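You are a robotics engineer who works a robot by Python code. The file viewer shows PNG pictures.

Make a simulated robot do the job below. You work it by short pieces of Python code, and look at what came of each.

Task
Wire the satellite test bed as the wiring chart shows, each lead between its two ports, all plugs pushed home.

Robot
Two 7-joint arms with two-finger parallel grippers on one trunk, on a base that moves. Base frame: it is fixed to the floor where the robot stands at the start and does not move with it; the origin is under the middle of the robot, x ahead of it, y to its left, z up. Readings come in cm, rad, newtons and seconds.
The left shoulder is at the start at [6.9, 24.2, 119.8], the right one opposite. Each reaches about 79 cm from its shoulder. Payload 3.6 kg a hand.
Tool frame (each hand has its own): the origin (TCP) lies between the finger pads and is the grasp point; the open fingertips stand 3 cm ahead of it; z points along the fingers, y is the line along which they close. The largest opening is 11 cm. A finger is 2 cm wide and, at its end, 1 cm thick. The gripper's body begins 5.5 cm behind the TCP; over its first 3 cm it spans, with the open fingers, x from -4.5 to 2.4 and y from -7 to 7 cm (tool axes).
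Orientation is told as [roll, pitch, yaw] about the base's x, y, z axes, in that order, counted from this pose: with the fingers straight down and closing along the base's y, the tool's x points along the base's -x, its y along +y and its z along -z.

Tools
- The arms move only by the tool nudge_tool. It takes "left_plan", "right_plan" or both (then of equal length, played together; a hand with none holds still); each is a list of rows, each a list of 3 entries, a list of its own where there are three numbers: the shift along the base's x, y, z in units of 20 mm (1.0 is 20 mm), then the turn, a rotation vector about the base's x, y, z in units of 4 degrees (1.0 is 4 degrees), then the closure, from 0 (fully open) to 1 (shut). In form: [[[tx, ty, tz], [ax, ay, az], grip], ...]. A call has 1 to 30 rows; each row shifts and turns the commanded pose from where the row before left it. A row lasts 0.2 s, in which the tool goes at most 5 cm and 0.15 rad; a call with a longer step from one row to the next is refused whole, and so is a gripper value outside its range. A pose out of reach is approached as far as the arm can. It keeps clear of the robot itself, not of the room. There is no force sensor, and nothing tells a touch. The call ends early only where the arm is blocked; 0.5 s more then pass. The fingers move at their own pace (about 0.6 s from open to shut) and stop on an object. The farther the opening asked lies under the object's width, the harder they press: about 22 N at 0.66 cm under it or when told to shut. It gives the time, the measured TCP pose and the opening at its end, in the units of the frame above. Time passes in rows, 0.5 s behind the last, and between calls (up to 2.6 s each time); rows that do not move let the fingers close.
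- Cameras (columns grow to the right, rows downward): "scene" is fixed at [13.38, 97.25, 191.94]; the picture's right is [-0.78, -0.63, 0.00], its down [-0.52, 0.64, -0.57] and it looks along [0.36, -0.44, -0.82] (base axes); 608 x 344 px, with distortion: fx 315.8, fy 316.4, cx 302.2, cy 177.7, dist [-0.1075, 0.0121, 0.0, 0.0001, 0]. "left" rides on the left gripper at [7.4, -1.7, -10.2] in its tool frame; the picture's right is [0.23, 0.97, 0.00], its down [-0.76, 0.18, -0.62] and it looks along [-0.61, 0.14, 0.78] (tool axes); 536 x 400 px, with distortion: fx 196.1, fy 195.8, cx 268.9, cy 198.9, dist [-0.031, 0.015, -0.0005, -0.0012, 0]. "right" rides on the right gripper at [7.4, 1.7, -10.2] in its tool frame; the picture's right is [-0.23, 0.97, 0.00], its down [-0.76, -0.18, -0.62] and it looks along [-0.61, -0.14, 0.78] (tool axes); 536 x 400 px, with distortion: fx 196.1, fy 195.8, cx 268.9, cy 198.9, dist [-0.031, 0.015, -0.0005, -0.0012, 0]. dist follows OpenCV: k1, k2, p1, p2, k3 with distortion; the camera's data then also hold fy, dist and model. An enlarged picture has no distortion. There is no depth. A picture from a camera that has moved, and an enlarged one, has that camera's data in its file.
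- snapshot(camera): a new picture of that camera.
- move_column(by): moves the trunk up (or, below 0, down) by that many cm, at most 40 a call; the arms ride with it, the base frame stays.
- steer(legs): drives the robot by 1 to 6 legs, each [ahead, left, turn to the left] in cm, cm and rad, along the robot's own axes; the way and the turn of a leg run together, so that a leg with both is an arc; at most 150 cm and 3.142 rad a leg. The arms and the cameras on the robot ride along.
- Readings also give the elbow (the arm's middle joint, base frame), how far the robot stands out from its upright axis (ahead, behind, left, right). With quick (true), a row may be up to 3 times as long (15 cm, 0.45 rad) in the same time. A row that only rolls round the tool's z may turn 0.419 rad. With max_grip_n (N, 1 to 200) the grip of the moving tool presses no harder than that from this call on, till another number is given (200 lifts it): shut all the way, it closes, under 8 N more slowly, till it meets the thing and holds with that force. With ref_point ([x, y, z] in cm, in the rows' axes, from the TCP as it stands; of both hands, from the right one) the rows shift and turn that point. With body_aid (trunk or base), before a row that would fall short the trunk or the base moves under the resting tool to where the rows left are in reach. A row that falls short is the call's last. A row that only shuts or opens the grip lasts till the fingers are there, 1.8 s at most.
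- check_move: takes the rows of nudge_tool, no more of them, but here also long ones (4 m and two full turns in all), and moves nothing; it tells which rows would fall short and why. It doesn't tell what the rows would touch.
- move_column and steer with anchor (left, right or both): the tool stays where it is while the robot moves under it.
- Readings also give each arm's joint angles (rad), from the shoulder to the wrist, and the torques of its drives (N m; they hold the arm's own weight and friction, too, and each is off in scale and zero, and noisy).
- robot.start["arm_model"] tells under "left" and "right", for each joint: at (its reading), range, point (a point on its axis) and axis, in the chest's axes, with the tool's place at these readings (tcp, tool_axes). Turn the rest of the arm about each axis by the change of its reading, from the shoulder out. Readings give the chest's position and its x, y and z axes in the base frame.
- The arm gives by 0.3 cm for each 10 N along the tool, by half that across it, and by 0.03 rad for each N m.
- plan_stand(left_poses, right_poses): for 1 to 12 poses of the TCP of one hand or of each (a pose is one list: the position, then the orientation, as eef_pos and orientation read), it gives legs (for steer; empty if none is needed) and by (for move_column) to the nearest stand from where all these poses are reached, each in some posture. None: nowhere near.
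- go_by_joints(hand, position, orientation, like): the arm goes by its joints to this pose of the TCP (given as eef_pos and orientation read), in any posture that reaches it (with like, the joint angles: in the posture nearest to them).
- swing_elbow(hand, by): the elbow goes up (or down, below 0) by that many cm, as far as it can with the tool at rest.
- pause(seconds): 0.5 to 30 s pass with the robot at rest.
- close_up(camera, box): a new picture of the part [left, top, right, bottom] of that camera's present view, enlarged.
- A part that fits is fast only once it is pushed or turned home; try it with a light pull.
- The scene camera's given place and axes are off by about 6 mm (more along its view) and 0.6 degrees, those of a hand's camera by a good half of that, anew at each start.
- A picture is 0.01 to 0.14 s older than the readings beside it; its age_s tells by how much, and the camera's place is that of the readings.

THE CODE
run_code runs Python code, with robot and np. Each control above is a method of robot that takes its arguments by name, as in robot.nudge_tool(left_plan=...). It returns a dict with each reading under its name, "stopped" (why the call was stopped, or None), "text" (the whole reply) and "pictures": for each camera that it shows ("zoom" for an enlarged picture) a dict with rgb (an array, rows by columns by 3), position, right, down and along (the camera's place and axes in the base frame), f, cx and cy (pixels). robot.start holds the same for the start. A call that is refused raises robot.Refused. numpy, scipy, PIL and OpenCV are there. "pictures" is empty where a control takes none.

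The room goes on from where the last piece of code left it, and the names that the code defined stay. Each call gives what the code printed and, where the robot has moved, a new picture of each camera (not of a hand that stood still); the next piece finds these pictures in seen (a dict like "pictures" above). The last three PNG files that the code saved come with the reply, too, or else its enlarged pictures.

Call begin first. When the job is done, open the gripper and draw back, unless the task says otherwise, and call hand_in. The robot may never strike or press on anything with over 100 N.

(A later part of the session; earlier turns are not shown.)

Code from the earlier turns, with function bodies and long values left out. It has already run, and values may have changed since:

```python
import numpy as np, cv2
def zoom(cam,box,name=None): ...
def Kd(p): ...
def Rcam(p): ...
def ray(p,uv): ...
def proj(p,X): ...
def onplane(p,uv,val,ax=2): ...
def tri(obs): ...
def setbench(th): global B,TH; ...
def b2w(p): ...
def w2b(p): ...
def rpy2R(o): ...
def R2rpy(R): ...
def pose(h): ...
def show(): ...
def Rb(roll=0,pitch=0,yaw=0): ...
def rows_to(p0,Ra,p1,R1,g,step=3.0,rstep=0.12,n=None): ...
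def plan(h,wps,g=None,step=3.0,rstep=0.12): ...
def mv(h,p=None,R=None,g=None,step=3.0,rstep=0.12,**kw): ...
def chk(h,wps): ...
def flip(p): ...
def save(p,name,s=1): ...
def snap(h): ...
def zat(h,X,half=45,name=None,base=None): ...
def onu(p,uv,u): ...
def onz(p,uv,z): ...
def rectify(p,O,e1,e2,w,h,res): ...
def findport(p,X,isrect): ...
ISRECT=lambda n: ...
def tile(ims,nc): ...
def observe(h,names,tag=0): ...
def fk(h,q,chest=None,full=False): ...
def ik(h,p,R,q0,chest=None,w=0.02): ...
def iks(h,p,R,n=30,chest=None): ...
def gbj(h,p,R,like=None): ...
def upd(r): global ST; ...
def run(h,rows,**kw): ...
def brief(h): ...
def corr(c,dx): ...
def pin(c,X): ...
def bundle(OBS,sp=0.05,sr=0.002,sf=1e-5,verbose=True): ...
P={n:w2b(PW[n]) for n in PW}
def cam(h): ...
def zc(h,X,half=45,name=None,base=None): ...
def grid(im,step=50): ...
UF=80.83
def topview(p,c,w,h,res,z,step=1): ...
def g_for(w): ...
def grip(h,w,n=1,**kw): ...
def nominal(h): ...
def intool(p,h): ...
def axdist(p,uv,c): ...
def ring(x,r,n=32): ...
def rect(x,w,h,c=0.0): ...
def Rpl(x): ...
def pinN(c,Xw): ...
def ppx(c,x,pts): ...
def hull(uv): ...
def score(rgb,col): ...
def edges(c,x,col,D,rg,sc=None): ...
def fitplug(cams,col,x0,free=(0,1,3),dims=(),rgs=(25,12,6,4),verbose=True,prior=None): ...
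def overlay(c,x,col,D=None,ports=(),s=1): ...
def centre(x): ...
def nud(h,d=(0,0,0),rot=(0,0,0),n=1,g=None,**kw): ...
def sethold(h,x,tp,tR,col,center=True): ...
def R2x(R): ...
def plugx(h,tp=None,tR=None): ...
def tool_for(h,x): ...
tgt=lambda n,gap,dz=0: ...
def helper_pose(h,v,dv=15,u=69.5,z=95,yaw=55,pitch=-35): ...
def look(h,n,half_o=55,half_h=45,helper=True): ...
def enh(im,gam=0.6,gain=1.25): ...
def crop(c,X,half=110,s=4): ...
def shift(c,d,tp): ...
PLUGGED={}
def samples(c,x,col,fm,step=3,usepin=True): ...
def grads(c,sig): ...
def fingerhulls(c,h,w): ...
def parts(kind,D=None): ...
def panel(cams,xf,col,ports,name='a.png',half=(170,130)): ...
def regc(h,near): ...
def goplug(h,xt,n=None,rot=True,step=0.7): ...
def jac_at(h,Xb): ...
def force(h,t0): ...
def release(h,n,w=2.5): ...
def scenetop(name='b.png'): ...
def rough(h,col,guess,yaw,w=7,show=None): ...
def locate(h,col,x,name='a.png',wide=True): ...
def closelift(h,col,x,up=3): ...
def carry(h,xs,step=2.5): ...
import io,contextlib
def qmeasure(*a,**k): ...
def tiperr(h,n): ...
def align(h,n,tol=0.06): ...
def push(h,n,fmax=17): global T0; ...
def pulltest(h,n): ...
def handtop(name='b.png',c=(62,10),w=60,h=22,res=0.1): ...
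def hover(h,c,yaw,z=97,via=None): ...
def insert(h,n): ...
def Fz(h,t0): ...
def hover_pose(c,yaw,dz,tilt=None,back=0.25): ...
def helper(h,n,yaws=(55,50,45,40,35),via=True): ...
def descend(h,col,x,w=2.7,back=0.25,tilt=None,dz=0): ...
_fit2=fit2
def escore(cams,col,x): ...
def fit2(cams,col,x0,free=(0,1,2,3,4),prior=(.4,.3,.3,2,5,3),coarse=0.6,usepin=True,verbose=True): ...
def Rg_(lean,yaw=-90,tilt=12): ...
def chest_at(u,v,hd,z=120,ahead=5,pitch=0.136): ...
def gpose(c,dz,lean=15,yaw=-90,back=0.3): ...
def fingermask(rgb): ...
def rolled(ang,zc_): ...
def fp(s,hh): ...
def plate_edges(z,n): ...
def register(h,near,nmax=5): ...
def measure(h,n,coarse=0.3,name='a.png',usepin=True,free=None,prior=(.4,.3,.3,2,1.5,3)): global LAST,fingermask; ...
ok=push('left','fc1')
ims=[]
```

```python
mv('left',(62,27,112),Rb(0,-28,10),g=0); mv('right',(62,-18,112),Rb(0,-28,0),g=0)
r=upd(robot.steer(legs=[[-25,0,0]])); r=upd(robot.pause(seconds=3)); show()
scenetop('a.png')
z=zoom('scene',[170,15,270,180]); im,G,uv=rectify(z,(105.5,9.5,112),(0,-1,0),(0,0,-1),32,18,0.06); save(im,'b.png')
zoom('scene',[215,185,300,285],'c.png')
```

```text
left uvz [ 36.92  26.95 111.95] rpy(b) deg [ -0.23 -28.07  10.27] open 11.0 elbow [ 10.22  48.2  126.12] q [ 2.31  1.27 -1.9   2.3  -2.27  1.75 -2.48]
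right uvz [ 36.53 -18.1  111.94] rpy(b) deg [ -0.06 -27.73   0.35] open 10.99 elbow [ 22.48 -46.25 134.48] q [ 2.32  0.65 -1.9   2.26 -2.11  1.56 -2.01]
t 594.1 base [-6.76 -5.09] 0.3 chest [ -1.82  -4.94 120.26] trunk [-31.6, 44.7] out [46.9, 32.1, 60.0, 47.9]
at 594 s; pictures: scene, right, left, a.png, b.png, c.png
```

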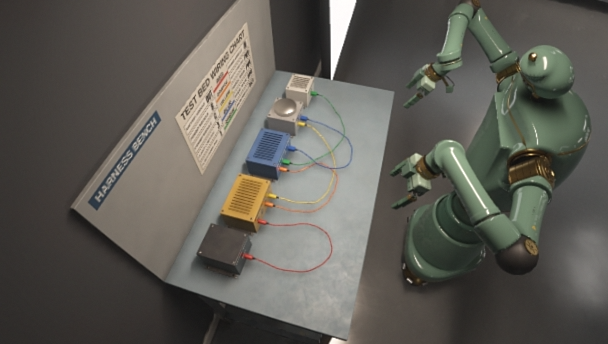

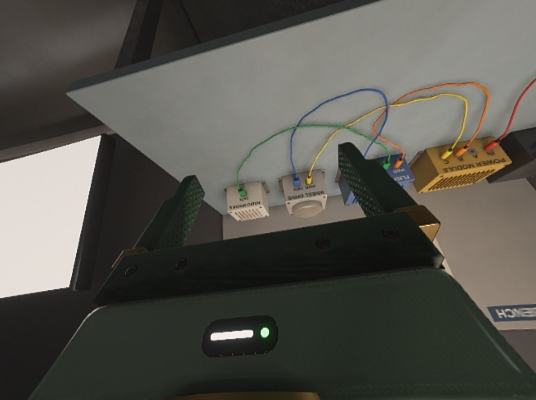

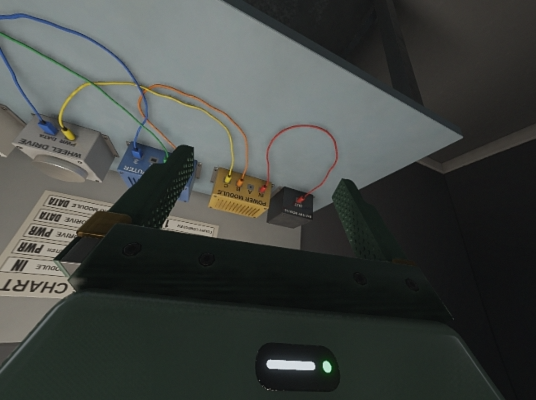

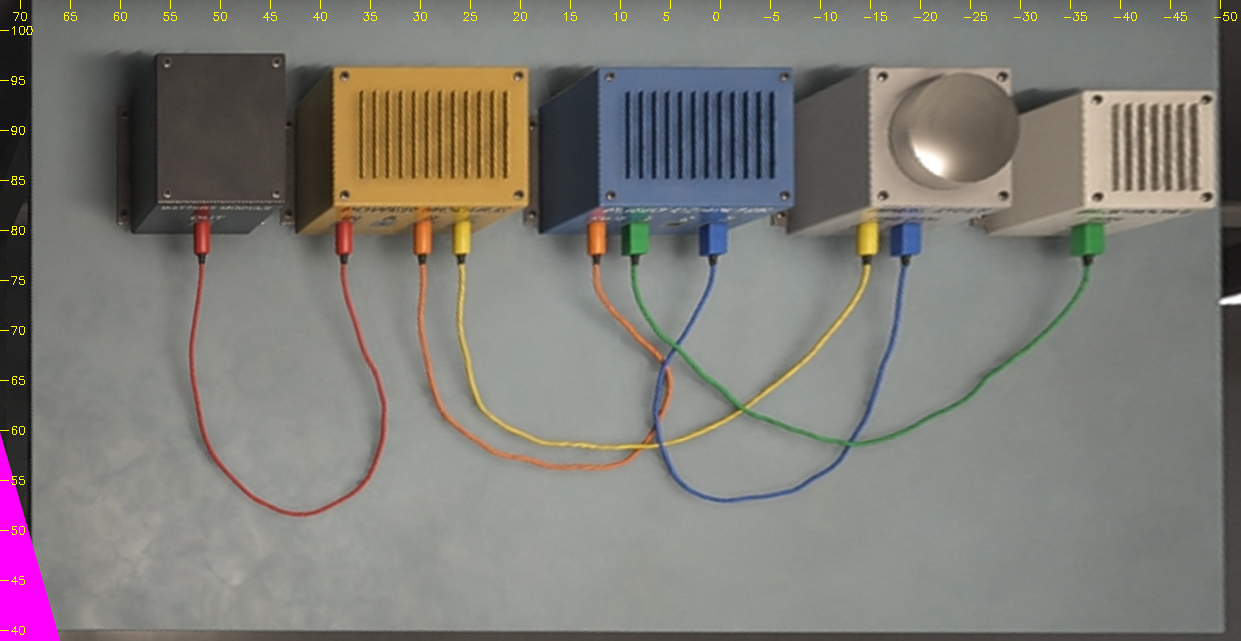

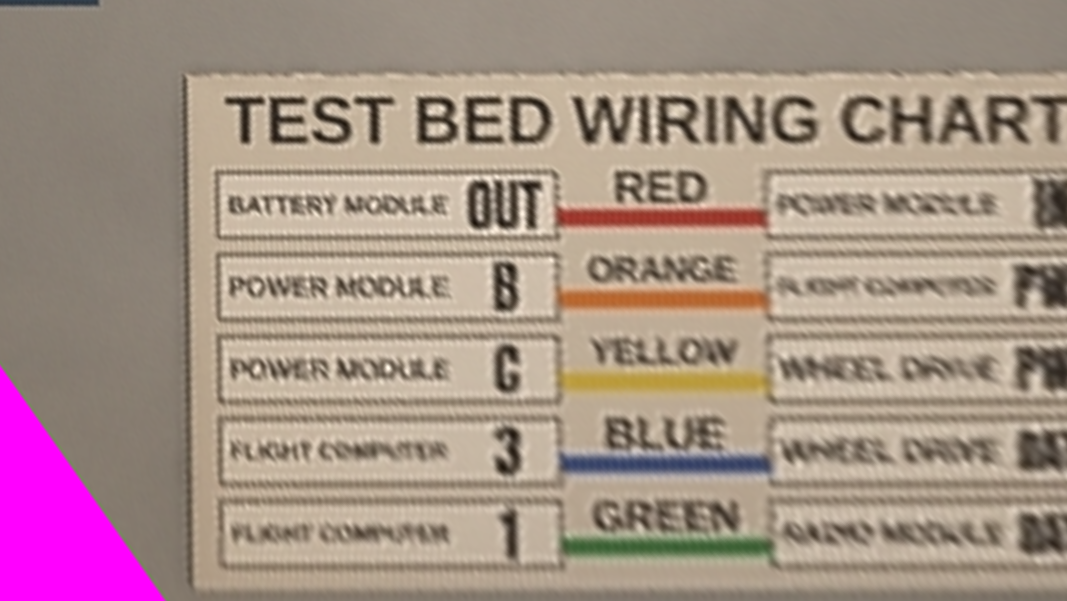

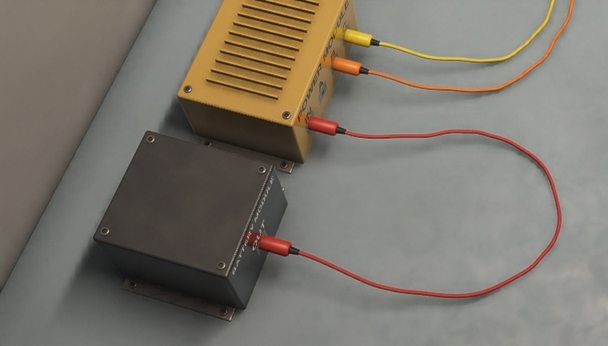

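Request:
hand_in()

```text
Handed in.
```

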